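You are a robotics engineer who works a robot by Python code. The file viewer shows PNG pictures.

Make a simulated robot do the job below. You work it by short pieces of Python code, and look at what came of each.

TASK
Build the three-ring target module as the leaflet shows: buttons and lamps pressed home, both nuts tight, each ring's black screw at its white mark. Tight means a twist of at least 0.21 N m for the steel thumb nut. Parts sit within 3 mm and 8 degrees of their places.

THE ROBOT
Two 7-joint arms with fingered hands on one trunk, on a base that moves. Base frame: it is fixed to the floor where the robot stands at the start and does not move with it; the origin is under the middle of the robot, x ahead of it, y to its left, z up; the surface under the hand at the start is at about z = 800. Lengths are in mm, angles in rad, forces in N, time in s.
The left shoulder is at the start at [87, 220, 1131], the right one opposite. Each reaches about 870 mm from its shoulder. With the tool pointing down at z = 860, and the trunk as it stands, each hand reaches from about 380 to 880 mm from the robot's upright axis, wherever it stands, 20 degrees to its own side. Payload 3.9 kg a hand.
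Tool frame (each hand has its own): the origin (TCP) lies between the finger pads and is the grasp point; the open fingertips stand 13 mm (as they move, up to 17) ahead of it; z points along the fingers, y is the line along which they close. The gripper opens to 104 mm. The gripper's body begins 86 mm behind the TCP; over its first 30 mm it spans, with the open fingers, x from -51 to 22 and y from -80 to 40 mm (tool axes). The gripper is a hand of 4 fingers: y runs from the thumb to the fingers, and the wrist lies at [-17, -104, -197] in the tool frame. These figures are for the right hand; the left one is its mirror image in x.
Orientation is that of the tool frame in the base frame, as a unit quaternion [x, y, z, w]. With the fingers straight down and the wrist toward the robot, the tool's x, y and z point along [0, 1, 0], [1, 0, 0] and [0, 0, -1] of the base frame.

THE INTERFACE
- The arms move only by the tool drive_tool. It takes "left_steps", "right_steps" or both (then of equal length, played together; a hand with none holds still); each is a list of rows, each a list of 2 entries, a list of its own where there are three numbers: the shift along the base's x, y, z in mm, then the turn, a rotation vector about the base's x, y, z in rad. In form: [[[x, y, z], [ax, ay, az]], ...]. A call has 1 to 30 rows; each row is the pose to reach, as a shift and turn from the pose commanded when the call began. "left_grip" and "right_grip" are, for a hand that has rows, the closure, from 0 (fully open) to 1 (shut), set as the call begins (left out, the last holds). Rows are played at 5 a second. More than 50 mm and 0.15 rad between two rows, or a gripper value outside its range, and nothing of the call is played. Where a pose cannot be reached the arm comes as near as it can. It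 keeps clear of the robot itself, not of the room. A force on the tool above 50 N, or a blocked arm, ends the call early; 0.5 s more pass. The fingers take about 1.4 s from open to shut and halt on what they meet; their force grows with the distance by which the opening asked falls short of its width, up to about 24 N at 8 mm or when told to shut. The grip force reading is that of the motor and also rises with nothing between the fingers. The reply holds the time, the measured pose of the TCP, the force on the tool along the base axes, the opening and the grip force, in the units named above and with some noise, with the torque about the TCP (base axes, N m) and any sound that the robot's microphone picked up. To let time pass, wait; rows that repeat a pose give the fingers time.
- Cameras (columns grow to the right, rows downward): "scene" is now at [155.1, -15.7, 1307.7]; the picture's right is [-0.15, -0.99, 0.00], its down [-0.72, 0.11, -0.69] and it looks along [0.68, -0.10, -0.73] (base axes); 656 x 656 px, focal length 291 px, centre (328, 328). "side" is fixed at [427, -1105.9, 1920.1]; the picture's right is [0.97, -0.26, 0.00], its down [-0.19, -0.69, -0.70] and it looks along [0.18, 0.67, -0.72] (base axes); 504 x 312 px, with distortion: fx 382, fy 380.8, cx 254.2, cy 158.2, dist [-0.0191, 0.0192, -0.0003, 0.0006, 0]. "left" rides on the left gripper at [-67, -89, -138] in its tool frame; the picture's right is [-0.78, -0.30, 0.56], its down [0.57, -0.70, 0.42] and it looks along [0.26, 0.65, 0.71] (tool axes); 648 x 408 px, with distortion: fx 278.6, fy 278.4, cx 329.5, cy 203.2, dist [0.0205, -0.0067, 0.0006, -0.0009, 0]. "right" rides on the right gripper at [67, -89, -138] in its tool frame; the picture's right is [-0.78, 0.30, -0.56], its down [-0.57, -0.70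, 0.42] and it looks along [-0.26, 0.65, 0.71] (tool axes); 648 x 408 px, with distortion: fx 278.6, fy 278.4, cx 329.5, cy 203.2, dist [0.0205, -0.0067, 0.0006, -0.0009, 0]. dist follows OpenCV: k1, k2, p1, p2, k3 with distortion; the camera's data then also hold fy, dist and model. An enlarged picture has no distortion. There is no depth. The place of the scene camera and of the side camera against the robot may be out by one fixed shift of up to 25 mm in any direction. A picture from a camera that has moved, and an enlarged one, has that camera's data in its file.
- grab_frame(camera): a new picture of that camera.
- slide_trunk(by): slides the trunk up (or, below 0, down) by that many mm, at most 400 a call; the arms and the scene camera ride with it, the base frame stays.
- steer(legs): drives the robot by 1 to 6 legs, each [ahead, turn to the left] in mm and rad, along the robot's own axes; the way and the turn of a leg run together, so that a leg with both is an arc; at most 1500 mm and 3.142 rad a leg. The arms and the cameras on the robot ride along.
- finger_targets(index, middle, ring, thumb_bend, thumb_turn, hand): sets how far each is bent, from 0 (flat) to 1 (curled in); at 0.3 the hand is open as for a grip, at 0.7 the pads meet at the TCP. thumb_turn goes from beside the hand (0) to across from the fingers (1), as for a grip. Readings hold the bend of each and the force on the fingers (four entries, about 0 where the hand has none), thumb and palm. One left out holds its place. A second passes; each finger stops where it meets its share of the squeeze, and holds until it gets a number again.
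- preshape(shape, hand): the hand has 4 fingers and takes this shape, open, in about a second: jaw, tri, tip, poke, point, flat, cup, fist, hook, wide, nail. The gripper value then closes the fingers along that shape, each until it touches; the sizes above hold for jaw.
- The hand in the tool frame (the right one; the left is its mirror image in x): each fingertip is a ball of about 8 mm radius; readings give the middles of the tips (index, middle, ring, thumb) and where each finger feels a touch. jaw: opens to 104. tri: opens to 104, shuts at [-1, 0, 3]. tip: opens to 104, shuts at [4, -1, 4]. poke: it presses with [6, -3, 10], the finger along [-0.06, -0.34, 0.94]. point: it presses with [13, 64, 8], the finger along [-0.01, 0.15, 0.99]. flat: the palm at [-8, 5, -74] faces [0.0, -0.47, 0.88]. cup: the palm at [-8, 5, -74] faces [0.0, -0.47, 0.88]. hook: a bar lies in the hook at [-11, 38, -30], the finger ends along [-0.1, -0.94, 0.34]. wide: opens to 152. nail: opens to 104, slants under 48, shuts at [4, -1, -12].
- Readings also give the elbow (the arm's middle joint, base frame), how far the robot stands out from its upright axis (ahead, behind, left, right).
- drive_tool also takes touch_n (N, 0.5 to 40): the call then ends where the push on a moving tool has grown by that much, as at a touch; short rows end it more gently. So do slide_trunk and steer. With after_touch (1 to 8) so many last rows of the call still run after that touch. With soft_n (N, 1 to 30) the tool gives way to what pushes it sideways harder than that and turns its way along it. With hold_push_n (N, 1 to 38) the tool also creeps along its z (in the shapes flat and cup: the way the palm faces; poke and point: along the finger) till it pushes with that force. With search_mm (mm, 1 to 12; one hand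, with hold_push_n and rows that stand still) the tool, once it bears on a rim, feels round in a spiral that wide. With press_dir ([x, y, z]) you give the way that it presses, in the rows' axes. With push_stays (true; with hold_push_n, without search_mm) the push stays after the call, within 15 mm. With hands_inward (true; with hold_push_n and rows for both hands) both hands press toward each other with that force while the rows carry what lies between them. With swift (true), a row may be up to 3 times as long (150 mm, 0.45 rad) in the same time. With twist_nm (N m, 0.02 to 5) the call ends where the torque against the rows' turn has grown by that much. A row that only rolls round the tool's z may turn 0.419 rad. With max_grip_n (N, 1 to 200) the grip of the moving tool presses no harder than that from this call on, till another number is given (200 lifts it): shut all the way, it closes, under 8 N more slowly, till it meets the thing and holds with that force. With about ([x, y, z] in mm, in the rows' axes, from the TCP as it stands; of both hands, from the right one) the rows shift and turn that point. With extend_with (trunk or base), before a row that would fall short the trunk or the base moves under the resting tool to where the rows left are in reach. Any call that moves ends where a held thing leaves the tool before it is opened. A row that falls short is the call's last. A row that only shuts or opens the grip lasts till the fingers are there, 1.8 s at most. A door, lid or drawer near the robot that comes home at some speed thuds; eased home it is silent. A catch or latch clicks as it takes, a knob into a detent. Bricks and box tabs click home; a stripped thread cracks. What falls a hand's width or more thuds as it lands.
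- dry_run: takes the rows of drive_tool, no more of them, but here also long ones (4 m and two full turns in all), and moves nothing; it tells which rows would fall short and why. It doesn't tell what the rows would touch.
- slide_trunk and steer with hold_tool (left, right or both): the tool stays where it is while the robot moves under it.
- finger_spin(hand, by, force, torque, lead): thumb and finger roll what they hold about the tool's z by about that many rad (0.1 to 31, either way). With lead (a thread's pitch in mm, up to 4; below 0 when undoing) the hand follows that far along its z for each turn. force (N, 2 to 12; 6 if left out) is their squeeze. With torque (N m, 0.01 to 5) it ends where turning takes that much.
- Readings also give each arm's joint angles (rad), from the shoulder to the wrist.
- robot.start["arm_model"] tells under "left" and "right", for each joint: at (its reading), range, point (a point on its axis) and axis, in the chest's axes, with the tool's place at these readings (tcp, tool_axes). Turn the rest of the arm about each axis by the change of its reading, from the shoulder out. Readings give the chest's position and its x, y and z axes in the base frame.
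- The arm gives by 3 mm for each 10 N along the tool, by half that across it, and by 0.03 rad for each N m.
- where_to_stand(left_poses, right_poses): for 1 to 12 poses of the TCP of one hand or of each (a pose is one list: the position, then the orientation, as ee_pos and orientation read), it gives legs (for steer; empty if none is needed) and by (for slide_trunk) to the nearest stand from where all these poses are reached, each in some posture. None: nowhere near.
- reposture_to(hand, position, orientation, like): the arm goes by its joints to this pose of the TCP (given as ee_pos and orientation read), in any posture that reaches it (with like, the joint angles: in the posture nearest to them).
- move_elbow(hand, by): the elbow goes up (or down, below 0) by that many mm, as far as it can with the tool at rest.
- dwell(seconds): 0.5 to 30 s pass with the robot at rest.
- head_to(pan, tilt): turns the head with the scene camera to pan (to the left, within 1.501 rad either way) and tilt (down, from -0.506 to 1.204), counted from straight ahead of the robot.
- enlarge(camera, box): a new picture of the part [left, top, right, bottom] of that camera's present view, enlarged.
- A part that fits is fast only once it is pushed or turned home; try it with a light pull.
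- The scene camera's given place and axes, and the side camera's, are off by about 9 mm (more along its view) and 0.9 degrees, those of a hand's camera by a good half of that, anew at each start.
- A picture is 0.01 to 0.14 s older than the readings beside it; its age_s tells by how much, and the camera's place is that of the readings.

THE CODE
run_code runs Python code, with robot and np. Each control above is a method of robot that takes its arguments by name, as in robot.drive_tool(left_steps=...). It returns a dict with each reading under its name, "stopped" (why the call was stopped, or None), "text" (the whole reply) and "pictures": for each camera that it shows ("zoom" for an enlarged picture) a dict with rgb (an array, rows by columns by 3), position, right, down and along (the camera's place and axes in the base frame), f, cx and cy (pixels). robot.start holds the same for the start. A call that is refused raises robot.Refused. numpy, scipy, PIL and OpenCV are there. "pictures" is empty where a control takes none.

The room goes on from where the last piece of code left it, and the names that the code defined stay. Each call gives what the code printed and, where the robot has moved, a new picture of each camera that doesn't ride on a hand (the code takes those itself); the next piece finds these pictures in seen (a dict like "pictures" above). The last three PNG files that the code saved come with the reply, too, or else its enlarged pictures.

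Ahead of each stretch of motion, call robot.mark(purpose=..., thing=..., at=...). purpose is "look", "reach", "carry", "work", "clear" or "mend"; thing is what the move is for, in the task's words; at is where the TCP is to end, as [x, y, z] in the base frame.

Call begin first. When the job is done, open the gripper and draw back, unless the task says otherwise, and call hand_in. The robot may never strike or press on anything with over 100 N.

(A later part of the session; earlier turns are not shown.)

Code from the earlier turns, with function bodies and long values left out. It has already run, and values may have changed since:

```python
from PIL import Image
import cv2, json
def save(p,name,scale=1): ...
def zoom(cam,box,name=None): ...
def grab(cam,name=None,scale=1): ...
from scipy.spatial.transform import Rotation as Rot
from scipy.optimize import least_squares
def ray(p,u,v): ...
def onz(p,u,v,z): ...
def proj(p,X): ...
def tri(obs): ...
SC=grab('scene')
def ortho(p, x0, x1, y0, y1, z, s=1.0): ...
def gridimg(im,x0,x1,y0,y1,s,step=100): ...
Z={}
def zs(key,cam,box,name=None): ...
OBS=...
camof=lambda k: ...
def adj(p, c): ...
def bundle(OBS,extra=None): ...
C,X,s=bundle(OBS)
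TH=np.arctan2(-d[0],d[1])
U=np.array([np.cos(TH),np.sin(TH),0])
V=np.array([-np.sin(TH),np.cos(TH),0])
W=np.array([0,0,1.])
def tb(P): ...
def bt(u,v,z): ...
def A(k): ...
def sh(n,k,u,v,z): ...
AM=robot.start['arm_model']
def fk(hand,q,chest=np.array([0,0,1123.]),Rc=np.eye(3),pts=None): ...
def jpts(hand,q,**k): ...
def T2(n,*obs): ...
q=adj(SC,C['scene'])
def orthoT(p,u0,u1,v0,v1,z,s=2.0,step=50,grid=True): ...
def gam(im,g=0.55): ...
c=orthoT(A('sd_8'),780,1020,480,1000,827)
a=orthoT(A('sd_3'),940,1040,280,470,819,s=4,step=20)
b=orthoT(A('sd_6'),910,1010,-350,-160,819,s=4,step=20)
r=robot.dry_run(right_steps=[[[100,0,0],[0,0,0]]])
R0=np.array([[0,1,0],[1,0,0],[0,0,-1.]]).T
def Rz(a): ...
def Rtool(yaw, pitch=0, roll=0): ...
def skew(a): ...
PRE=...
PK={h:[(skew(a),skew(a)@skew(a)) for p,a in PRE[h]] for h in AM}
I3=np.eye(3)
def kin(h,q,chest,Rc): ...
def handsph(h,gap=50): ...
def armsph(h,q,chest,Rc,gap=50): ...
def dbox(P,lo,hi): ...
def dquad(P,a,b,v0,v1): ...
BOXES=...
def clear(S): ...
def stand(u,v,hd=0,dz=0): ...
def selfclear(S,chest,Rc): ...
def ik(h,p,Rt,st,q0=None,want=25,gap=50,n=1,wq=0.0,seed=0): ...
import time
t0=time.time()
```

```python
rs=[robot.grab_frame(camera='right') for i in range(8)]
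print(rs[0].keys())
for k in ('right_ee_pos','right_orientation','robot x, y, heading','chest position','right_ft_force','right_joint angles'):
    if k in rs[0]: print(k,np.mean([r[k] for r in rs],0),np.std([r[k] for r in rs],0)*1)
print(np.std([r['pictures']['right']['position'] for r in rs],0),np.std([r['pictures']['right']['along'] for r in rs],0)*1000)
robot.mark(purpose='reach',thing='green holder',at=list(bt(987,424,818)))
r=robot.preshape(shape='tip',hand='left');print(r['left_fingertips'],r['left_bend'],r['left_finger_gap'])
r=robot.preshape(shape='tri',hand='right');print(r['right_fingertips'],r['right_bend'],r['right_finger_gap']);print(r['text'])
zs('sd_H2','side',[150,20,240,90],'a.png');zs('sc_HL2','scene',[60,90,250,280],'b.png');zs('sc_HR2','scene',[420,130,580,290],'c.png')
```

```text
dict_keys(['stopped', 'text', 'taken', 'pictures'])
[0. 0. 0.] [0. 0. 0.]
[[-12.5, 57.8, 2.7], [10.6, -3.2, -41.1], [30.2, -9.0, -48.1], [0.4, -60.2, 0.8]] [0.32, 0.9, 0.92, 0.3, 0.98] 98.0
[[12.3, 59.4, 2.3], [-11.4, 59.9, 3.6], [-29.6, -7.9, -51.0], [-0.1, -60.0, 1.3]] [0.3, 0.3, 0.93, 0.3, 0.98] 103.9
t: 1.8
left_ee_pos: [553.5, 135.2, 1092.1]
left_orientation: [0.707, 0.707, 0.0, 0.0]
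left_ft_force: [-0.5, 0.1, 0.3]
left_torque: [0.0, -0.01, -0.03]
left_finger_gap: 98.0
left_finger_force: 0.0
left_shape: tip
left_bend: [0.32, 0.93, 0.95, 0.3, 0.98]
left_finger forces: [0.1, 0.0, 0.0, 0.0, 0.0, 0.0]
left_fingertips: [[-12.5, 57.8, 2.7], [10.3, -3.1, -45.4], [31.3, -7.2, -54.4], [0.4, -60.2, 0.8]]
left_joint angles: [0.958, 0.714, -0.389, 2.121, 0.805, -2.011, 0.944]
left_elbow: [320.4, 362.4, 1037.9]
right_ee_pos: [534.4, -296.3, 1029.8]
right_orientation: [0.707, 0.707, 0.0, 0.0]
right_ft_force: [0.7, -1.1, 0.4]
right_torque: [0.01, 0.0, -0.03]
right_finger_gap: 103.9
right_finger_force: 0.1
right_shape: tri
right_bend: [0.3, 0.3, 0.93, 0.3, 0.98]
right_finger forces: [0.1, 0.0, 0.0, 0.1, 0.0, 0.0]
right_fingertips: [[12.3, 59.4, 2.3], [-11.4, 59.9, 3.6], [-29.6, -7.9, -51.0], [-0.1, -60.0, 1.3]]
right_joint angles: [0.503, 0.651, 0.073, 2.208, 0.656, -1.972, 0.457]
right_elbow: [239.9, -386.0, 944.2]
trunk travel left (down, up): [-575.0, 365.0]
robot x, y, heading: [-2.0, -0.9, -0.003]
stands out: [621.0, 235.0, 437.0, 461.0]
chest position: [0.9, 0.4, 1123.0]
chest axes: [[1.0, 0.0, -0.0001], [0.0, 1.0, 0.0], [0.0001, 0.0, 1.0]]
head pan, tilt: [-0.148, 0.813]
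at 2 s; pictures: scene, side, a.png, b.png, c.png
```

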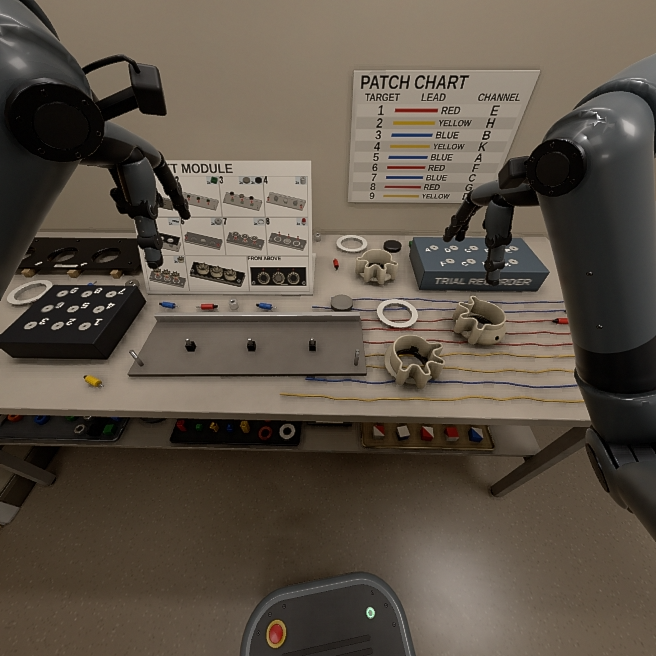

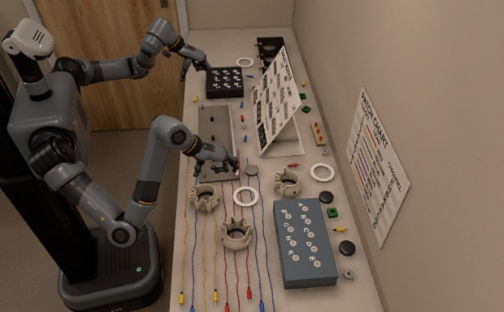

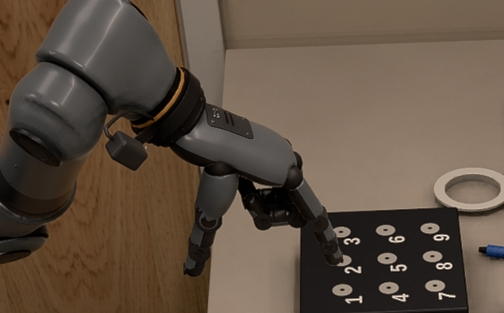

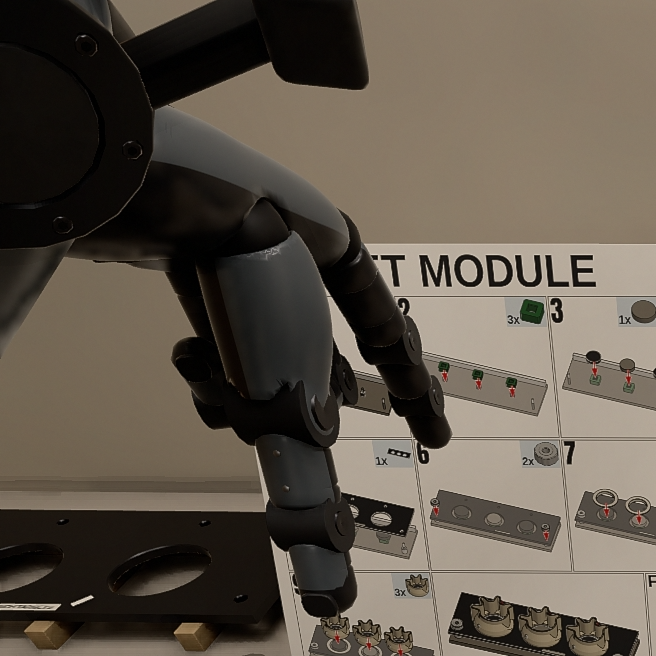

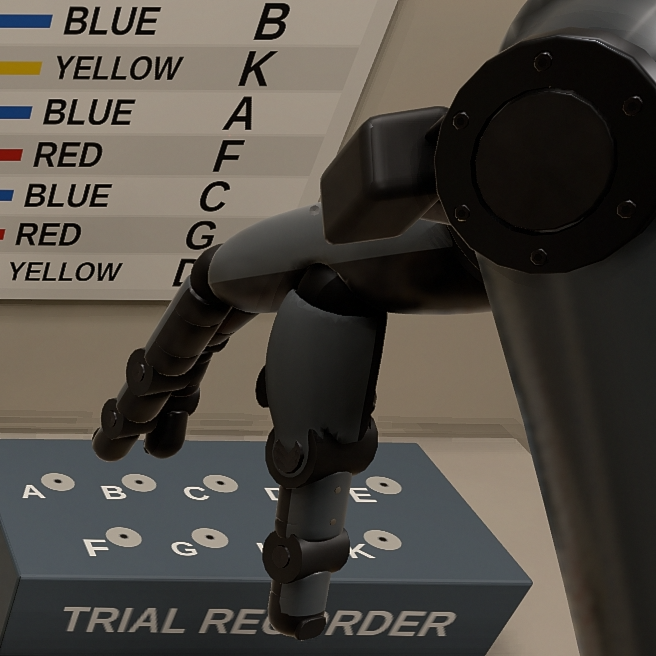

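```python
print('left leg',tb(onz(adj(SC,C['scene']),50,480,0)))
def handsph(h,gap=50,shape='tip'):
    g=gap/2+8
    S=[(-17,-60,-137,40),(-17,-45,-120,32),(-28,-20,-108,21),(2,-20,-108,21),(-28,15,-95,20),(3,15,-95,20),(72,-100,-150,27),(45,-85,-148,14),
       (0,-50,-85,20),(0,-(g+52)/2-4,-45,15),(0,-g-4,-20,12)]
    S+=[(12,38,-80,12),(12,(g+50)/2+4,-45,12),(10,g+6,-20,11),(-11,30,-40,14),(-35,28,-45,14),(-11,5,-35,12),(-32,5,-40,12)]
    S=np.array(S,float)
    if h=='left': S[:,0]*=-1
    return S
def rep(nm,h,pos,ori,st,n=5,q0=None,seed=0):
    o=ik(h,bt(*pos),Rtool(*ori),stand(*st),n=n,q0=q0,seed=seed)
    if not o: print(nm,ori,'none');return None
    b=o[0];print(nm,ori,b['q'],'err',b['err'],b['arm'],b['hand'],'own',b['own'],'elb',b['elb']);return b['q']
print(tb(Rtool(-45,0,20)@np.array([17,-104,-197])),tb(Rtool(-45,0,-20)@np.array([17,-104,-197])))
for st in ((300,450,-30,100),(330,400,-30,150),(330,480,-20,100)):
  print(st)
  for nm,h,pos,ori in (('g1','left',(987,424,818),(2,0,-25)),('g1','left',(987,424,818),(-88,0,0)),('g1','left',(987,424,818),(-88,0,10)),('g2','left',(987,324,818),(-45,0,-15)),('g2','left',(987,324,818),(-45,0,-25)),('g2','left',(987,324,818),(-60,0,-5))):
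    rep(nm,h,pos,ori,st)
```

```text
left leg [ 539.91 1130.46    0.  ]
[-109.89   37.19  190.93] [-14.6  132.48 179.31]
(300, 450, -30, 100)
g1 (2, 0, -25) [ 0.78  1.33 -1.51  1.71  0.13 -0.5   2.34] err 0.1 ('leaf', 14, 12) ('wall', 12, 9) own 249 elb [ 720.  762. 1181.]
g1 (-88, 0, 0) [ 1.44  1.08 -2.4   1.24  0.38  0.6   1.1 ] err 0.2 ('wall', 14, 3) ('wall', 0, 11) own 226 elb [ 771.  655. 1247.]
g1 (-88, 0, 10) [ 0.34  0.53  0.13  1.16 -2.1   1.25  1.76] err 0.0 ('wall', 12, 25) ('wall', 15, 24) own 157 elb [ 653.  668. 1001.]
g2 (-45, 0, -15) [ 1.01  1.04 -1.55  1.11 -0.85  0.37  2.7 ] err 0.0 ('wall', 12, 25) ('wall', 4, -1) own 224 elb [ 758.  672. 1164.]
g2 (-45, 0, -25) [ 0.93  1.   -1.5   1.03 -0.5   0.47  2.42] err 0.0 ('wall', 15, 18) ('wall', 4, -11) own 221 elb [ 752.  672. 1144.]
g2 (-60, 0, -5) [ 0.49  0.36  0.13  1.07 -2.37  1.15  2.41] err 0.0 ('wall', 12, 21) ('prop', 6, -5) own 131 elb [ 665.  601. 1001.]
(330, 400, -30, 150)
g1 (2, 0, -25) [ 0.39  1.31 -1.21  1.67 -0.07 -0.44  2.34] err 0.1 ('leaf', 14, 12) ('wall', 12, 9) own 251 elb [ 710.  746. 1190.]
g1 (-88, 0, 0) [ 0.69  1.18 -1.32  1.1  -0.62  0.71  1.51] err 0.3 ('wall', 14, 7) ('wall', 0, 11) own 238 elb [ 752.  691. 1191.]
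g1 (-88, 0, 10) [ 0.22  0.9  -0.35  1.18 -1.53  0.89  1.72] err 0.0 ('wall', 12, 28) ('wall', 15, 24) own 211 elb [ 683.  703. 1097.]
g2 (-45, 0, -15) [ 0.27  0.39  0.14  1.16 -2.25  1.04  2.6 ] err 0.0 ('leaf', 8, 25) ('wall', 4, -1) own 127 elb [ 652.  595. 1025.]
g2 (-45, 0, -25) [ 0.34  0.26  0.38  1.02 -2.27  1.18  2.45] err 0.0 ('wall', 15, 18) ('wall', 4, -11) own 109 elb [ 654.  561. 1023.]
g2 (-60, 0, -5) [ 1.07  1.1  -1.87  1.28 -0.28  0.2   1.94] err 0.0 ('leaf', 9, 25) ('prop', 6, -4) own 230 elb [ 788.  635. 1230.]
(330, 480, -20, 100)
g1 (2, 0, -25) [ 1.05  1.06 -1.72  1.66  0.19 -0.59  2.34] err 0.1 ('leaf', 14, 12) ('wall', 12, 9) own 226 elb [ 743.  782. 1172.]
g1 (-88, 0, 0) [ 1.25  0.88 -1.92  1.05 -0.29  0.63  1.56] err 0.3 ('wall', 14, 7) ('wall', 0, 11) own 211 elb [ 769.  718. 1190.]
g1 (-88, 0, 10) [ 0.97  0.94 -1.38  1.13 -1.01  0.59  1.84] err 0.1 ('wall', 12, 19) ('wall', 15, 24) own 215 elb [ 746.  757. 1145.]
g2 (-45, 0, -15) [ 0.61  0.23 -0.08  0.97 -2.39  1.03  2.76] err 0.0 ('wall', 12, 21) ('wall', 4, -1) own 112 elb [ 674.  636. 1010.]
g2 (-45, 0, -25) [ 1.16  0.71 -1.78  0.95 -0.33  0.41  2.41] err 0.0 ('wall', 15, 18) ('wall', 4, -11) own 194 elb [ 766.  682. 1151.]
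g2 (-60, 0, -5) [ 1.34  0.69 -1.99  1.01 -0.46  0.32  2.32] err 0.0 ('wall', 12, 27) ('prop', 6, -4) own 194 elb [ 776.  658. 1192.]
at 2 s; pictures: none, as the robot has not moved
```

```python
stA=(320,440,-30,120)
qn=np.array([0.6,0.6,-0.3,1.4,0.8,-1.2,0.0])
for nm,h,pos,ori in (('g1','left',(987,424,818),(-88,0,10)),('g1','left',(987,424,818),(-88,0,5)),('g2','left',(987,324,818),(-45,0,-10)),('g2','left',(987,324,818),(-60,0,-5)),
  ('pin1','left',(556,288,826),(-90,0,10)),('pin1','left',(556,288,826),(0,0,0)),('pin2','left',(556,163,826),(-90,0,-10)),('pin2','left',(556,163,826),(0,0,0)),('pin3','left',(556,39,826),(-90,0,0)),
  ('plate','left',(950,752,826),(0,0,0)),('plate put','left',(620,163,842),(0,0,0)),('nutL','left',(769,508,818),(-90,0,0)),('nutL','left',(769,508,818),(-60,0,0)),('studL','left',(517,374,860),(-60,0,0)),('wrL','left',(745,758,818),(0,0,0))):
    rep(nm,h,pos,ori,stA,n=1,q0=qn)
```

```text
g1 (-88, 0, 10) [ 0.45  1.13 -0.75  1.61  1.48 -0.7  -0.78] err 0.2 ('leaf', 12, -8) ('wall', 15, 24) own 235 elb [ 717.  749. 1131.]
g1 (-88, 0, 5) [ 0.33  0.88 -0.41  1.51  1.36 -1.   -0.87] err 0.1 ('leaf', 12, 6) ('wall', 15, 20) own 208 elb [ 695.  723. 1073.]
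g2 (-45, 0, -10) [ 0.67  1.01 -1.07  1.54  0.98 -0.56  0.58] err 0.6 ('leaf', 9, -30) ('prop', 6, -4) own 220 elb [ 746.  695. 1128.]
g2 (-60, 0, -5) [ 0.59  0.9  -0.84  1.48  1.13 -0.71  0.04] err 0.6 ('leaf', 9, -39) ('prop', 6, -4) own 208 elb [ 735.  684. 1100.]
pin1 (-90, 0, 10) [ 0.48  0.85 -1.64  2.34 -0.17 -1.06  0.8 ] err 0.2 ('box', 12, 90) ('rail', 15, 51) own -1 elb [ 698.  698. 1060.]
pin1 (0, 0, 0) [-0.22  0.16 -1.27  1.96 -0.81 -1.78  1.57] err 0.2 ('box', 3, 83) ('rail', 13, 29) own -14 elb [450. 642. 958.]
pin2 (-90, 0, -10) [ 0.21  0.32 -1.07  2.    0.38 -1.13  0.22] err 0.0 ('box', 3, 63) ('rail', 15, 32) own 49 elb [591. 614. 970.]
pin2 (0, 0, 0) [ 0.37 -0.04 -1.41  1.62 -0.26 -1.96  1.91] err 0.0 ('box', 4, 64) ('rail', 13, 29) own 10 elb [561. 505. 975.]
pin3 (-90, 0, 0) [ 0.67  0.1  -1.3   1.57  0.35 -1.02  0.52] err 0.0 ('box', 4, 106) ('rail', 15, 41) own 73 elb [ 648.  485. 1019.]
plate (0, 0, 0) [-0.48  0.75  0.26  1.84  0.52 -0.9   0.49] err 0.0 ('table', 15, 131) ('wall', 12, 45) own 195 elb [ 500.  820. 1054.]
plate put (0, 0, 0) [ 0.3  -0.03 -1.2   1.64 -0.39 -1.88  1.69] err 0.0 ('box', 4, 61) ('rail', 13, 18) own 10 elb [554. 516. 970.]
nutL (-90, 0, 0) [ 0.06  1.69 -0.86  2.29  1.47 -0.29 -0.55] err 0.0 ('leaf', 15, 77) ('leaf', 13, -8) own 199 elb [ 658.  836. 1256.]
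nutL (-60, 0, 0) [-0.39  1.56 -0.62  2.26  0.1  -0.32  0.95] err 0.0 ('box', 15, 76) ('leaf', 12, -4) own 152 elb [ 615.  861. 1222.]
studL (-60, 0, 0) [-0.76  0.6  -1.09  2.48 -0.65 -0.99  0.47] err 5.8 ('box', 15, 115) ('box', 10, 51) own -71 elb [ 379.  801. 1059.]
wrL (0, 0, 0) [-0.9   0.03  0.42  2.33  0.43 -0.92  0.01] err 0.0 ('table', 15, 123) ('box', 6, 90) own 33 elb [ 299.  703. 1043.]
at 2 s; pictures: none, as the robot has not moved
```

```python
qa=np.array([0.5,0.6,-0.3,1.2,-2.0,1.0,2.0]);qb=np.array([0.9,1.0,-1.5,1.2,-0.7,0.5,2.0])
def best(nm,h,pos,ori,st,seeds):
    oo=[]
    for q0 in seeds: oo+=ik(h,bt(*pos),Rtool(*ori),stand(*st),n=1,q0=q0)
    if not oo: print(nm,ori,'none');return
    b=min(oo,key=lambda o:o['cost']);print(nm,ori,b['q'],'err',b['err'],b['arm'],b['hand'],'own',b['own'],'elb',b['elb']);return b['q']
for st in ((310,540,-35,120),(320,600,-45,120),(280,560,-30,80)):
  print(st)
  for nm,h,pos,ori in (('g1','left',(987,424,818),(-88,0,8)),('g2','left',(987,324,818),(-45,0,-10)),('g2','left',(987,324,818),(-60,0,-5)),
  ('pin1','left',(556,288,826),(-90,0,8)),('pin2','left',(556,163,826),(-90,0,-10)),
  ('plate','left',(950,752,826),(0,0,0)),('plate put','left',(620,163,842),(0,0,0)),('nutL','left',(769,508,818),(-80,0,0)),('studL','left',(517,374,860),(-70,0,0)),('wrL','left',(745,758,818),(0,0,0))):
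    best(nm,h,pos,ori,st,(qn,qa,qb))
```

```text
(310, 540, -35, 120)
g1 (-88, 0, 8) [ 0.97  1.14 -1.6   1.19 -0.6   0.43  1.69] err 0.0 ('wall', 11, 25) ('wall', 15, 23) own 233 elb [ 780.  752. 1192.]
g2 (-45, 0, -10) [ 1.32  0.89 -2.12  1.14 -0.33  0.09  2.59] err 0.0 ('leaf', 14, 29) ('prop', 6, -5) own 213 elb [ 797.  657. 1225.]
g2 (-60, 0, -5) [ 0.54  0.24  0.22  0.99 -2.54  1.08  2.45] err 0.1 ('wall', 12, 18) ('prop', 6, -5) own 114 elb [ 679.  625. 1020.]
pin1 (-90, 0, 8) [ 0.24  0.51 -1.26  2.13 -0.02 -1.16  0.45] err 0.0 ('box', 5, 69) ('rail', 15, 49) own 34 elb [628. 728. 988.]
pin2 (-90, 0, -10) [ 0.33  0.07 -0.66  1.52 -2.6   1.12  2.95] err 0.0 ('box', 5, 60) ('rail', 15, 32) own 43 elb [589. 609. 976.]
plate (0, 0, 0) [-0.55  1.6  -0.33  1.9   0.24 -0.57  1.76] err 0.0 ('table', 12, 129) ('wall', 12, 45) own 269 elb [ 634.  938. 1242.]
plate put (0, 0, 0) [ 1.27  0.08 -1.7   1.49  0.79 -1.68  2.42] err 0.0 ('rail', 15, 138) ('rail', 13, 18) own 127 elb [ 687.  466. 1147.]
nutL (-80, 0, 0) [ 0.58  1.57 -1.36  1.97 -1.51  0.19  2.66] err 0.0 ('leaf', 15, 83) ('leaf', 12, -11) own 170 elb [ 721.  869. 1238.]
studL (-70, 0, 0) [ 1.58  0.53 -2.38  2.45 -0.01 -1.23  2.26] err 0.1 ('box', 15, 116) ('box', 10, 45) own -10 elb [ 771.  542. 1260.]
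wrL (0, 0, 0) [ 0.15  1.98 -1.66  2.31 -0.64 -0.84  2.73] err 0.0 ('table', 15, 123) ('box', 6, 90) own 167 elb [ 654.  910. 1331.]
(320, 600, -45, 120)
g1 (-88, 0, 8) [ 0.96  1.28 -1.68  1.32 -0.47  0.3   1.69] err 0.0 ('wall', 11, 25) ('wall', 15, 23) own 244 elb [ 817.  764. 1213.]
g2 (-45, 0, -10) [ 1.33  1.01 -2.19  1.29  0.05 -0.06  2.31] err 0.0 ('leaf', 14, 30) ('prop', 6, -5) own 222 elb [ 827.  663. 1240.]
g2 (-60, 0, -5) [ 1.25  1.01 -2.05  1.15 -0.32  0.15  2.35] err 0.0 ('wall', 12, 25) ('prop', 6, -4) own 222 elb [ 826.  668. 1223.]
pin1 (-90, 0, 8) [ 0.09  0.34 -1.06  2.03 -0.11 -1.21  0.35] err 0.0 ('box', 5, 53) ('rail', 15, 49) own 31 elb [606. 729. 964.]
pin2 (-90, 0, -10) [ 0.46  0.18 -0.97  1.63  0.41 -1.05  0.4 ] err 0.0 ('box', 5, 77) ('rail', 15, 32) own 72 elb [646. 614. 992.]
plate (0, 0, 0) [ 0.46  1.95 -1.67  2.   -0.17 -0.53  2.54] err 0.0 ('table', 15, 131) ('wall', 12, 45) own 261 elb [ 732.  899. 1323.]
plate put (0, 0, 0) [ 0.53 -0.3  -0.83  1.09 -0.43 -1.75  1.74] err 0.0 ('box', 5, 93) ('rail', 13, 18) own 10 elb [ 542.  523. 1015.]
nutL (-80, 0, 0) [-0.4   1.01 -0.12  2.   -2.    0.74  2.71] err 0.0 ('leaf', 15, 83) ('leaf', 12, -11) own 156 elb [ 651.  926. 1094.]
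studL (-70, 0, 0) [ 1.31  0.67 -2.15  2.41  0.06 -1.34  2.05] err 0.0 ('box', 15, 116) ('box', 10, 45) own 10 elb [ 799.  578. 1198.]
wrL (0, 0, 0) [ 1.26 -0.37  2.53  2.48  0.05 -1.34 -1.47] err 0.0 ('table', 15, 123) ('box', 6, 90) own 89 elb [ 600.  445. 1116.]
(280, 560, -30, 80)
g1 (-88, 0, 8) [ 1.19  0.96 -1.76  1.   -0.49  0.54  1.69] err 0.0 ('wall', 11, 25) ('wall', 15, 23) own 217 elb [ 751.  744. 1167.]
g2 (-45, 0, -10) [ 1.45  0.68 -2.26  0.93 -0.07  0.24  2.49] err 0.0 ('leaf', 9, 27) ('prop', 6, -5) own 194 elb [ 752.  651. 1195.]
g2 (-60, 0, -5) [ 0.81  0.21  0.2   0.7  -2.57  1.05  2.42] err 0.0 ('wall', 12, 20) ('prop', 6, -5) own 132 elb [ 679.  624. 1033.]
pin1 (-90, 0, 8) [ 0.16  0.25 -1.06  2.08  0.06 -1.29  0.1 ] err 0.0 ('box', 4, 27) ('rail', 15, 49) own 29 elb [529. 725. 923.]
pin2 (-90, 0, -10) [ 0.62  0.11 -1.04  1.63  0.6  -1.1   0.29] err 0.0 ('box', 3, 67) ('rail', 15, 32) own 74 elb [607. 615. 974.]
plate (0, 0, 0) [-0.21  0.73  0.08  1.89  0.35 -1.14  0.68] err 0.0 ('table', 5, 125) ('wall', 12, 45) own 194 elb [524. 902. 990.]
plate put (0, 0, 0) [ 0.6  -0.37 -0.96  1.11 -0.35 -1.75  1.62] err 0.0 ('box', 5, 83) ('rail', 13, 18) own 14 elb [508. 522. 991.]
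nutL (-80, 0, 0) [-0.12  0.68 -0.26  2.19  0.85 -1.19 -0.34] err 0.0 ('leaf', 15, 83) ('leaf', 12, -11) own 168 elb [535. 875. 973.]
studL (-70, 0, 0) [ 1.7   0.63 -2.26  2.47  0.12 -1.06  2.1 ] err 0.0 ('box', 15, 116) ('box', 10, 45) own 23 elb [ 742.  617. 1262.]
wrL (0, 0, 0) [ 0.16  2.04 -1.43  2.42 -0.36 -0.77  2.46] err 0.0 ('table', 15, 123) ('box', 6, 90) own 175 elb [ 591.  951. 1308.]
at 2 s; pictures: none, as the robot has not moved
```

```python
LAST=dict(r)
def upd(r):
    global LAST
    LAST={**LAST,**{k:v for k,v in r.items() if k not in('pictures',)}}
    return r
def basepose():
    x,y,h=LAST['robot x, y, heading'];p=tb([x,y,0]);return np.array([p[0],p[1],np.degrees(h-TH)])
def roll_legs(s,legs):
    u,v,h=s[0],s[1],np.radians(s[2]);path=[]
    for d,a in legs:
        for i in range(50):
            h+=a/100;u+=d/50*np.cos(h);v+=d/50*np.sin(h);h+=a/100;path.append((u,v,np.degrees(h)))
    return np.array(path)
s0=basepose();goal=np.array([290,550,-35.])
def f(x): 
    legs=[[60,x[0]],[x[1],0],[200,x[2]]];return roll_legs(s0,legs)[-1]-goal
x=least_squares(f,[1.2,400,-2]).x;legs=[[60,float(x[0])],[float(x[1]),0],[200,float(x[2])]];print(legs);print(roll_legs(s0,legs)[::15])
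robot.mark(purpose='reach',thing='green holder',at=list(bt(987,424,818)))
upd(robot.slide_trunk(by=120))
r=upd(robot.steer(legs=legs));print(r['text']);print(basepose())
```

```text
[[60, 1.2162188502167421], [459.85532422036727, 0], [200, -1.9763473209903302]]
[[ -0.66  -1.     9.95]
 [ 16.12   5.24  30.85]
 [ 29.57  17.05  51.76]
 [ 37.92  32.89  72.66]
 [ 59.75 136.58  78.24]
 [ 87.87 271.64  78.24]
 [116.   406.7   78.24]
 [140.5  510.43  64.65]
 [180.32 554.14  30.68]
 [237.77 568.14  -3.29]]
t: 14.7
left_ee_pos: [865.0, 223.8, 1212.0]
left_orientation: [0.918, 0.397, 0.0, 0.0]
left_ft_force: [0.4, -0.7, 0.8]
left_torque: [0.02, -0.02, -0.02]
left_finger_gap: 98.0
left_finger_force: 0.1
left_shape: tip
left_bend: [0.32, 0.93, 0.95, 0.3, 0.98]
left_finger forces: [0.1, 0.0, 0.0, 0.1, 0.0, 0.1]
left_fingertips: [[-12.5, 57.8, 2.7], [10.3, -3.1, -45.4], [31.3, -7.2, -54.4], [0.4, -60.2, 0.8]]
left_joint angles: [0.958, 0.71, -0.387, 2.121, 0.801, -2.012, 0.942]
left_elbow: [851.2, 544.3, 1155.2]
right_ee_pos: [554.3, -78.7, 1148.7]
right_orientation: [0.918, 0.397, 0.0, 0.0]
right_ft_force: [0.0, -0.5, 0.4]
right_torque: [0.01, 0.03, 0.02]
right_finger_gap: 103.8
right_finger_force: 0.1
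right_shape: tri
right_bend: [0.3, 0.3, 0.95, 0.3, 0.98]
right_finger forces: [0.0, 0.0, 0.0, 0.1, 0.0, 0.0]
right_fingertips: [[12.3, 59.4, 2.3], [-11.4, 59.9, 3.6], [-30.8, -7.3, -54.3], [-0.1, -60.0, 1.3]]
right_joint angles: [0.503, 0.651, 0.073, 2.206, 0.656, -1.972, 0.457]
right_elbow: [279.1, 64.2, 1061.9]
trunk travel left (down, up): [-695.0, 245.0]
robot x, y, heading: [367.5, 506.3, -0.752]
stands out: [621.0, 238.0, 436.0, 461.0]
chest position: [369.0, 503.5, 1241.8]
chest axes: [[0.7287, -0.6848, -0.0002], [0.6848, 0.7287, 0.0003], [0.0, -0.0004, 1.0]]
head pan, tilt: [-0.148, 0.813]
cut short: leg 3
[286.45 556.18 -34.36]
at 15 s; pictures: scene, side
```

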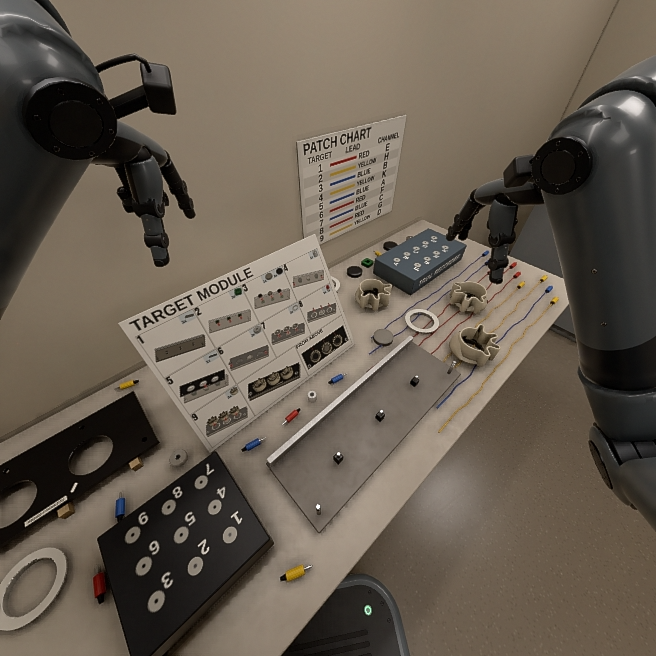

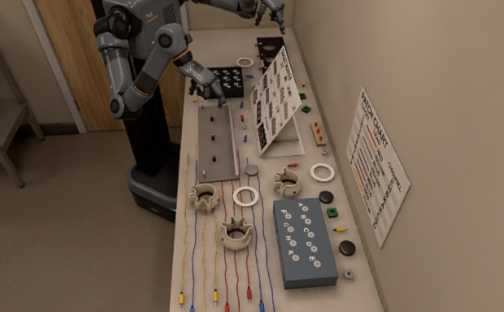

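```python
print(r['stopped'],r.get('cut short'))
L=grab('left','a.png',1.6);R=grab('right','b.png',1.6)
zs('sc_A1','scene',[260,330,470,540],'c.png')
```

```text
None leg 3
at 15 s; pictures: a.png, b.png, c.png
```

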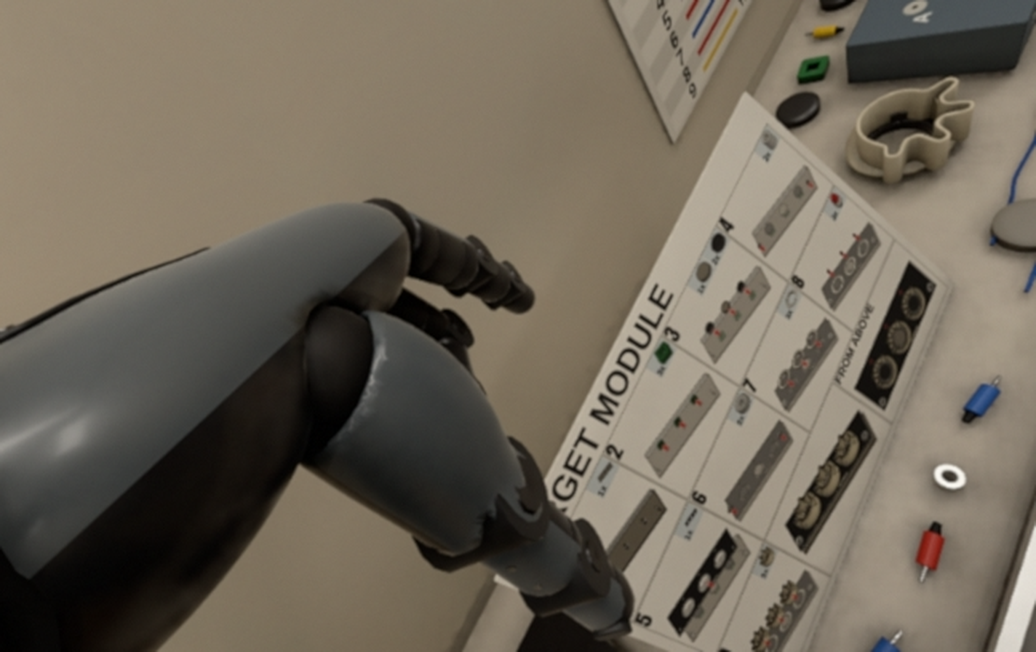

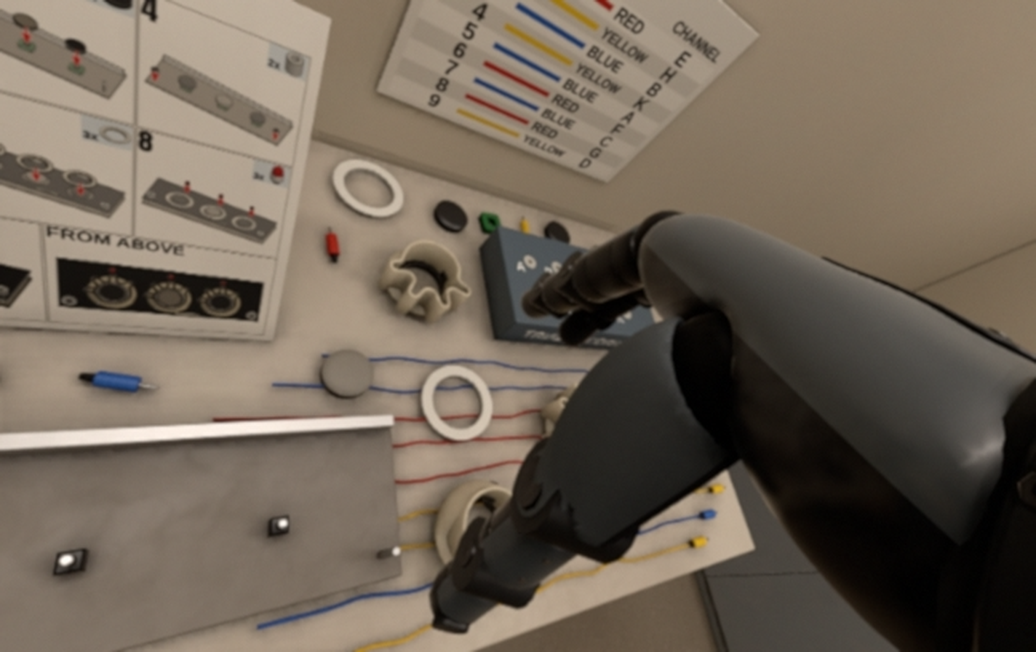

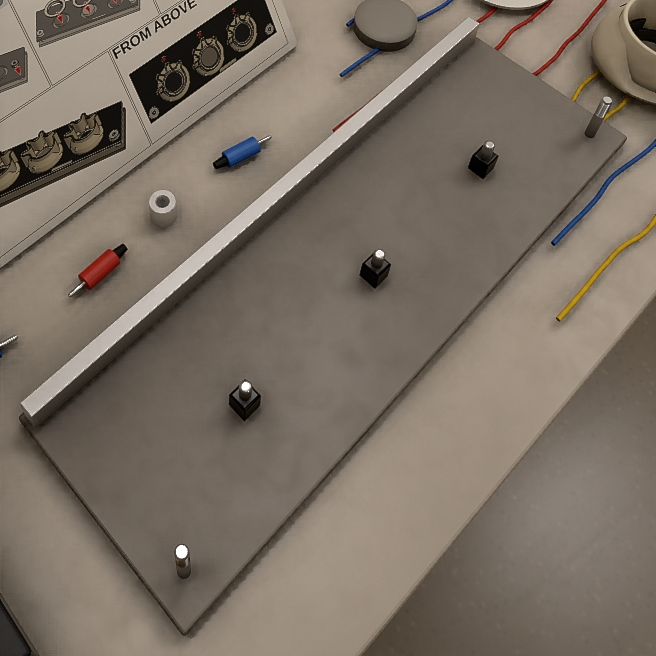

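```python
zs('r_A1','right',[0,200,290,408],'a.png')
zs('r_A2','right',[160,80,400,260],'b.png')
zs('l_A1','left',[420,0,648,400],'c.png')
```

```text
at 15 s; pictures: a.png, b.png, c.png
```

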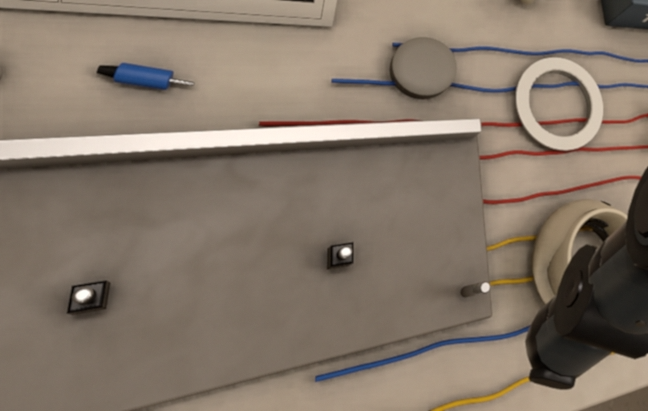

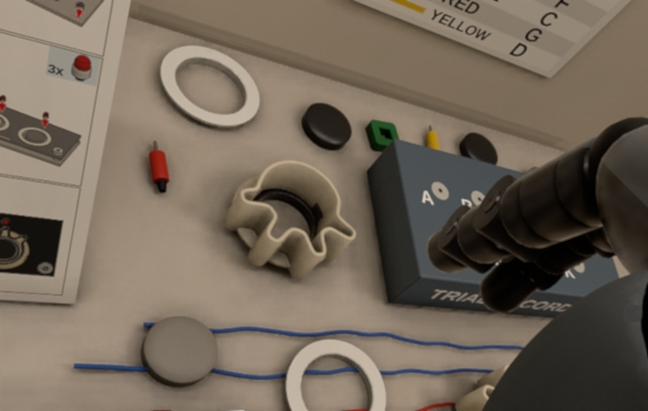

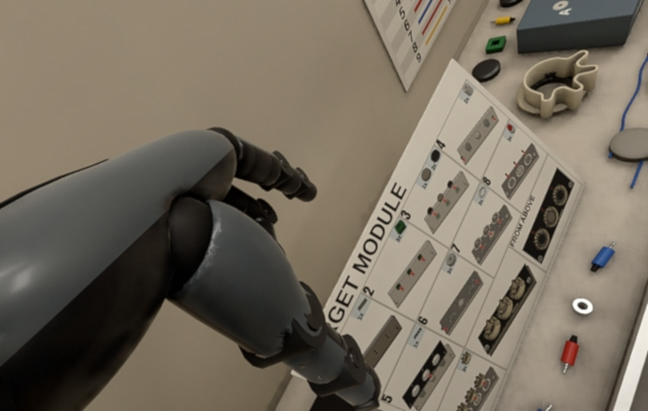

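```python
zs('sc_A2','scene',[258,428,368,538],'a.png')
zs('sc_A3','scene',[360,320,470,430],'b.png')
zs('sc_A4','scene',[0,370,220,590],'c.png')
```

```text
at 15 s; pictures: a.png, b.png, c.png
```

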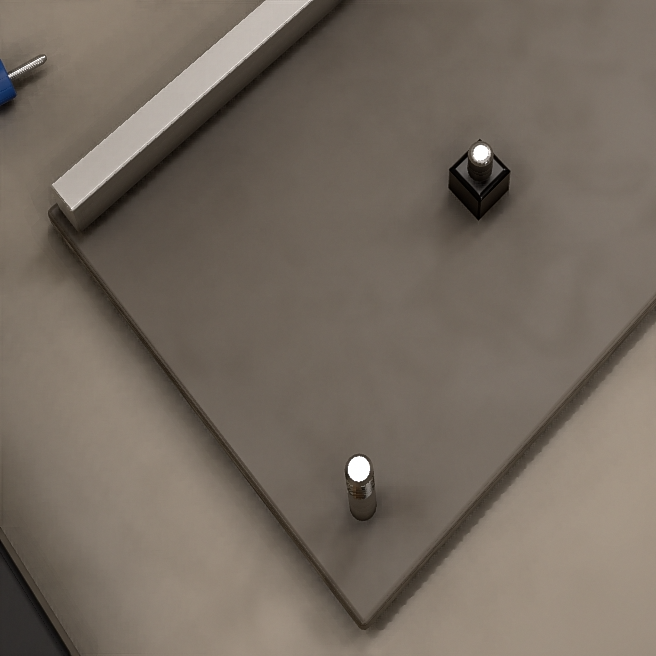

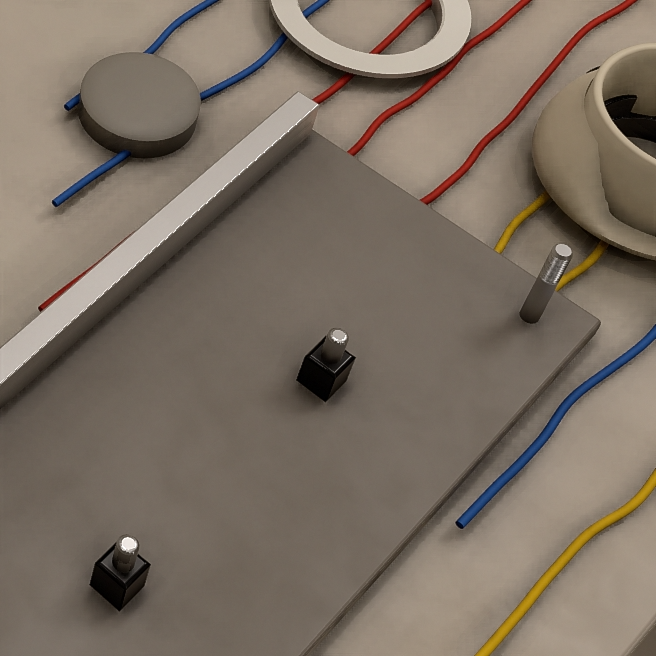

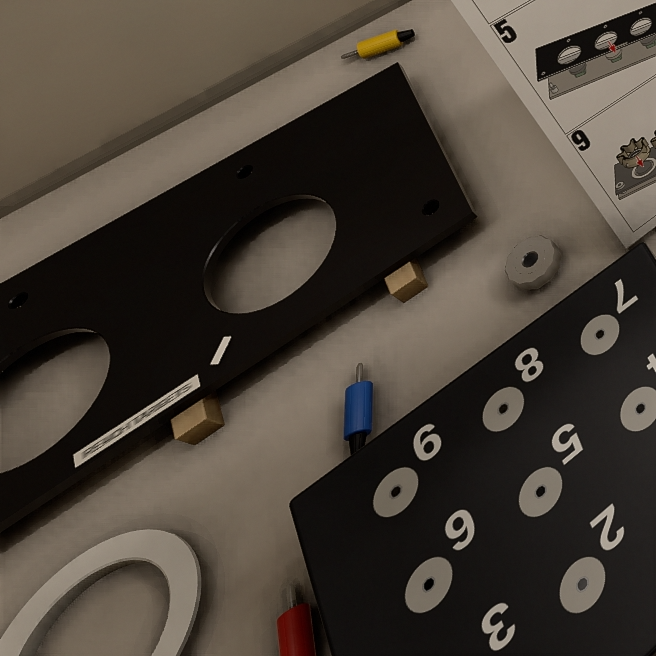

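```python
OBS['r_A1']=dict(pin2=(84,295),pin3=(345,252),studR=(485,288),railBR=(481,120),railFR=(481,131),wA=(332,81),wB=(316,378),wC=(393,45),grey=(424,65),blue2=(193,84),leafBR=(332,27))
OBS['r_A2']=dict(wrB=(210,85),bk1=(327,122),sockA=(440,191),wA=(75,367),wC=(144,326),grey=(180,349),leafBR=(74,304),chartBR=(549,78),g3=(383,131))
OBS['l_A1']=dict(sp1=(582,306),blue2=(614,242),redtip=(563,373),leafTR=(453,58),bk1=(486,69),wA=(632,188),chartBL=(406,92))
OBS['sc_A2']=dict(pin1=(481,152),studL=(359,468),railFL=(73,210),railBL=(52,186),cFL=(364,627))
OBS['sc_A3']=dict(pin2=(128,544),pin3=(338,336),studR=(562,251),railBR=(299,92),railFR=(319,105),wA=(55,203),wB=(459,524),wC=(67,106),grey=(141,96),cFR=(601,321))
OBS['sc_A4']=dict(s7=(599,334),s8=(503,409),s9=(396,491),mk3=(221,350),nutL=(530,259),tpH3=(431,207),lh3=(244,172))
OBS['sc_P'].update(nutL=(455,404),tpH3=(446,288),lh3=(383,158))
OBS['sc_W']=dict(chartBL=(286,431),leafTR=(66,183));OBS['sd_3']=dict(leafTR=(198,215));OBS['sd_6']=dict(g3=(236,65),sockA=(85,48));OBS['sc_Rec']=dict(sockA=(161,118))
OBS['r_2'].update(chartBL=(464,104))
LEVEL=[('pin1','pin2','pin3'),('studL','studR'),('railFL','railBL','railFR','railBR'),('cFL','cFR'),('wA','wB','wC'),('s7','s8','s9'),('sp1','sp2'),('mk2','mk3'),('wrB','wrL')]
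vkey=lambda k:camof(k)+str(np.round(Z[k]['position']).astype(int))
def adjw(p,c):
    q=dict(p);q['position']=np.array(p['position'])+c[:3];Rr=Rot.from_rotvec(c[3:]).as_matrix()
    for a in('right','down','along'): q[a]=Rr@np.array(p[a])
    return q
def bundle2(OBS,Xinit={},Cinit=None):
    names=sorted({n for o in OBS.values() for n in o})
    names=[n for n in names if len({vkey(k) for k,o in OBS.items() if n in o})>1]
    X0=np.array([Xinit[n] if n in Xinit else tri([(A(k),*o[n]) for k,o in OBS.items() if n in o])[0] for n in names])
    cams=['scene','side','left','right'];views=sorted({vkey(k) for k in OBS if camof(k)!='side'});nv=len(views)
    def un(x): return dict(zip(cams,x[:24].reshape(4,6))),dict(zip(views,x[24:24+6*nv].reshape(-1,6))),dict(zip(names,x[24+6*nv:].reshape(-1,3)))
    def f(x):
        Cc,Vw,Xx=un(x);r=[]
        for k,o in OBS.items():
            q=adj(Z[k],Cc[camof(k)])
            if vkey(k) in Vw: q=adjw(q,Vw[vkey(k)])
            ns=[n for n in o if n in Xx]
            if ns: r.append(((proj(q,[Xx[n] for n in ns])-np.array([o[n] for n in ns]))/1.3).ravel())
        for c in cams:
            s=(3,0.005) if c in('left','right') else (14,0.009)
            r+=[Cc[c][:3]/s[0],Cc[c][3:]/s[1]]
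        for v in views: r+=[Vw[v][:3]/0.7,Vw[v][3:]/0.0012]
        for g in LEVEL:
            zz=np.array([Xx[n][2] for n in g if n in Xx])
            if len(zz)>1: r.append((zz-zz.mean())/0.25)
        return np.concatenate(r)
    s=least_squares(f,np.r_[np.ravel([C[c] for c in cams]),np.zeros(6*nv),X0.ravel()],loss='soft_l1',x_scale='jac',max_nfev=30)
    return (*un(s.x),s)
C,VW,X,s=bundle2(OBS,X)
for c in C: print(c,C[c][:3],np.degrees(C[c][3:]))
for v in VW: print(v,VW[v][:3],np.degrees(VW[v][3:]))
print(np.sqrt(np.mean(s.fun**2)),np.abs(s.fun).max())
d=X['studL']-X['studR'];print(np.degrees(np.arctan2(-d[0],d[1])))
for n in X: print(n,tb(X[n]))
```

```text
scene [-1.32  5.05 32.25] [-0.06 -0.    0.23]
side [14.68 -0.42 -0.49] [-0.17 -0.21 -0.23]
left [-3.37 -0.14  5.79] [-0.52 -0.03  0.2 ]
right [ 2.48  0.41 -0.38] [0.27 0.12 0.07]
left[ 463   68 1230] [ 0.27  0.77 -0.19] [0.14 0.01 0.  ]
left[ 756  236 1349] [-0.4  -0.22  0.16] [-0.04  0.05  0.  ]
right[ 444 -230 1169] [-1.54  0.21  0.06] [0.02 0.03 0.03]
right[ 535   34 1289] [ 0.29 -1.67  0.01] [-0.05 -0.02 -0.03]
scene[ 155  -16 1308] [ 0.5  -0.64 -0.06] [-0.03 -0.01 -0.02]
scene[ 472  387 1428] [0.04 1.27 0.03] [ 0.03 -0.01  0.02]
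0.558842872803199 2.3921888123300095
-8.525453181129805
bk1 [ 962.97 -184.48  812.36]
blue2 [689.72 134.22 806.65]
cFL [495.86 397.47 811.61]
cFR [497.95 -64.81 811.62]
chartBL [1061.04  -50.22  899.32]
g3 [ 967.64 -255.29  812.46]
grey [702.64 -22.75 813.95]
lamp3 [1007.62  113.15  836.39]
leafBR [740.13  48.91 805.31]
leafTR [ 892.04   47.48 1064.94]
lh3 [960.52 634.72 826.68]
mk2 [846.65 798.41 826.67]
mk3 [844.43 673.66 826.64]
nutL [774.46 516.88 816.68]
pin1 [557.61 291.55 843.87]
pin2 [558.11 166.83 843.84]
pin3 [558.7   41.99 843.87]
railBL [645.9  394.43 832.58]
railBR [647.82 -60.3  832.51]
railFL [635.52 393.73 832.56]
railFR [637.24 -60.26 832.5 ]
redtip [693.19 328.15 806.4 ]
s7 [682.99 500.66 855.77]
s8 [683.71 556.54 855.78]
s9 [685.01 612.29 855.8 ]
sockA [ 860.37 -271.02  866.09]
sp1 [697.89 237.66 820.04]
sp2 [1010.9    42.98  820.06]
studL [517.46 378.21 856.26]
studR [518.92 -44.87 856.29]
tpH3 [846.67 549.57 826.87]
wA [691.6   47.9  807.77]
wB [487.45  52.8  807.68]
wC [724.98   1.82 807.8 ]
wrB [976.54 -62.4  810.81]
wrL [746.13 763.26 810.75]
at 15 s; pictures: none, as the robot has not moved
```

```python
ZT=803.5
BOXES.update(table=((415,-720,770),(1050,1400,804)),wall=((1060,-2000,0),(1200,2000,3000)),rec=((755,-524,700),(916,-225,867)),box=((536,455,700),(718,653,857)),rail=((635,-61,700),(648,395,833)))
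def clear(S):
    P=tb(S[:,:3]);D={k:dbox(P,*b)-S[:,3] for k,b in BOXES.items()}
    D['leaf']=dquad(P,(740,805),(892,1065),47,468)-S[:,3]
    D['prop']=dquad(P,(921,805),(854,1000),123,393)-S[:,3]
    return D
def curst(): return np.array(LAST['chest position']),np.array(LAST['chest axes']).T
def qof(h): return np.array(LAST[h+'_joint angles'])
def pose(h): return np.array(LAST[h+'_ee_pos'],float),Rot.from_quat(LAST[h+'_orientation']).as_matrix()
def desc(h,q,gap=56):
    S,J,p,Rt=armsph(h,q,*curst(),gap);D=clear(S)
    k=min(D,key=lambda k:D[k][:16].min());kh=min([k for k in D if k!='table'],key=lambda k:D[k][16:].min())
    return f"tcp {tb(p).round()} arm {k} {D[k][:16].argmin()} {D[k][:16].min():.0f} hand {kh} {D[kh][16:].argmin()} {D[kh][16:].min():.0f} own {selfclear(S[2:],*curst()).min():.0f} elb {tb(J[3]).round()}"
print(desc('left',qof('left')),tb(pose('left')[0]));print(desc('right',qof('right')),tb(pose('right')[0]))
o=ik('left',bt(992,429,815),Rtool(-80,0,5),curst(),q0=np.array([1.1,1.0,-1.7,1.1,-0.5,0.5,1.7]),want=30)[0];print(o)
o2=ik('left',bt(955,540,985),Rtool(-80,0,5),curst(),q0=o['q'],want=45,wq=1)[0];print(o2)
for t in np.linspace(0,1,9): print(desc('left',qof('left')*(1-t)+o2['q']*t,98))
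```

```text
tcp [ 821.  352. 1212.] arm leaf 5 188 hand leaf 13 158 own 188 elb [ 758.  667. 1155.] [ 821.05  352.41 1212.  ]
tcp [ 559.    7. 1149.] arm table 3 248 hand leaf 13 296 own 182 elb [ 265.  102. 1061.] [ 559.82    6.28 1148.7 ]
{'q': array([ 1.03,  1.05, -1.68,  1.05, -0.51,  0.44,  1.78]), 'err': 0.0, 'arm': ('wall', 11, 34), 'hand': ('wall', 15, 19), 'own': 226, 'elb': array([ 763.,  742., 1187.]), 'cost': np.float64(1.1391460414064021e-25)}
{'q': array([ 1.2 ,  1.68, -1.65,  1.61, -0.71,  0.6 ,  1.99]), 'err': 0.0, 'arm': ('wall', 12, 57), 'hand': ('leaf', 11, 45), 'own': 256, 'elb': array([ 706.,  867., 1305.]), 'cost': np.float64(0.42410751049420925)}
tcp [ 821.  352. 1212.] arm leaf 5 188 hand leaf 13 155 own 188 elb [ 758.  667. 1155.]
tcp [ 876.  311. 1226.] arm leaf 5 189 hand wall 13 128 own 210 elb [ 766.  691. 1175.]
tcp [ 925.  285. 1245.] arm leaf 6 190 hand wall 13 88 own 220 elb [ 769.  715. 1196.]
tcp [ 958.  269. 1257.] arm leaf 8 172 hand wall 13 68 own 229 elb [ 769.  740. 1217.]
tcp [ 974.  265. 1248.] arm leaf 12 125 hand wall 15 60 own 236 elb [ 764.  765. 1237.]
tcp [ 979.  280. 1208.] arm leaf 12 82 hand wall 15 54 own 243 elb [ 756.  791. 1256.]
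tcp [ 979.  325. 1140.] arm leaf 12 80 hand wall 15 49 own 248 elb [ 743.  817. 1274.]
tcp [ 974.  411. 1058.] arm wall 12 75 hand leaf 9 45 own 252 elb [ 727.  842. 1291.]
tcp [955. 540. 985.] arm wall 12 57 hand leaf 11 45 own 256 elb [ 706.  867. 1305.]
at 15 s; pictures: none, as the robot has not moved
```

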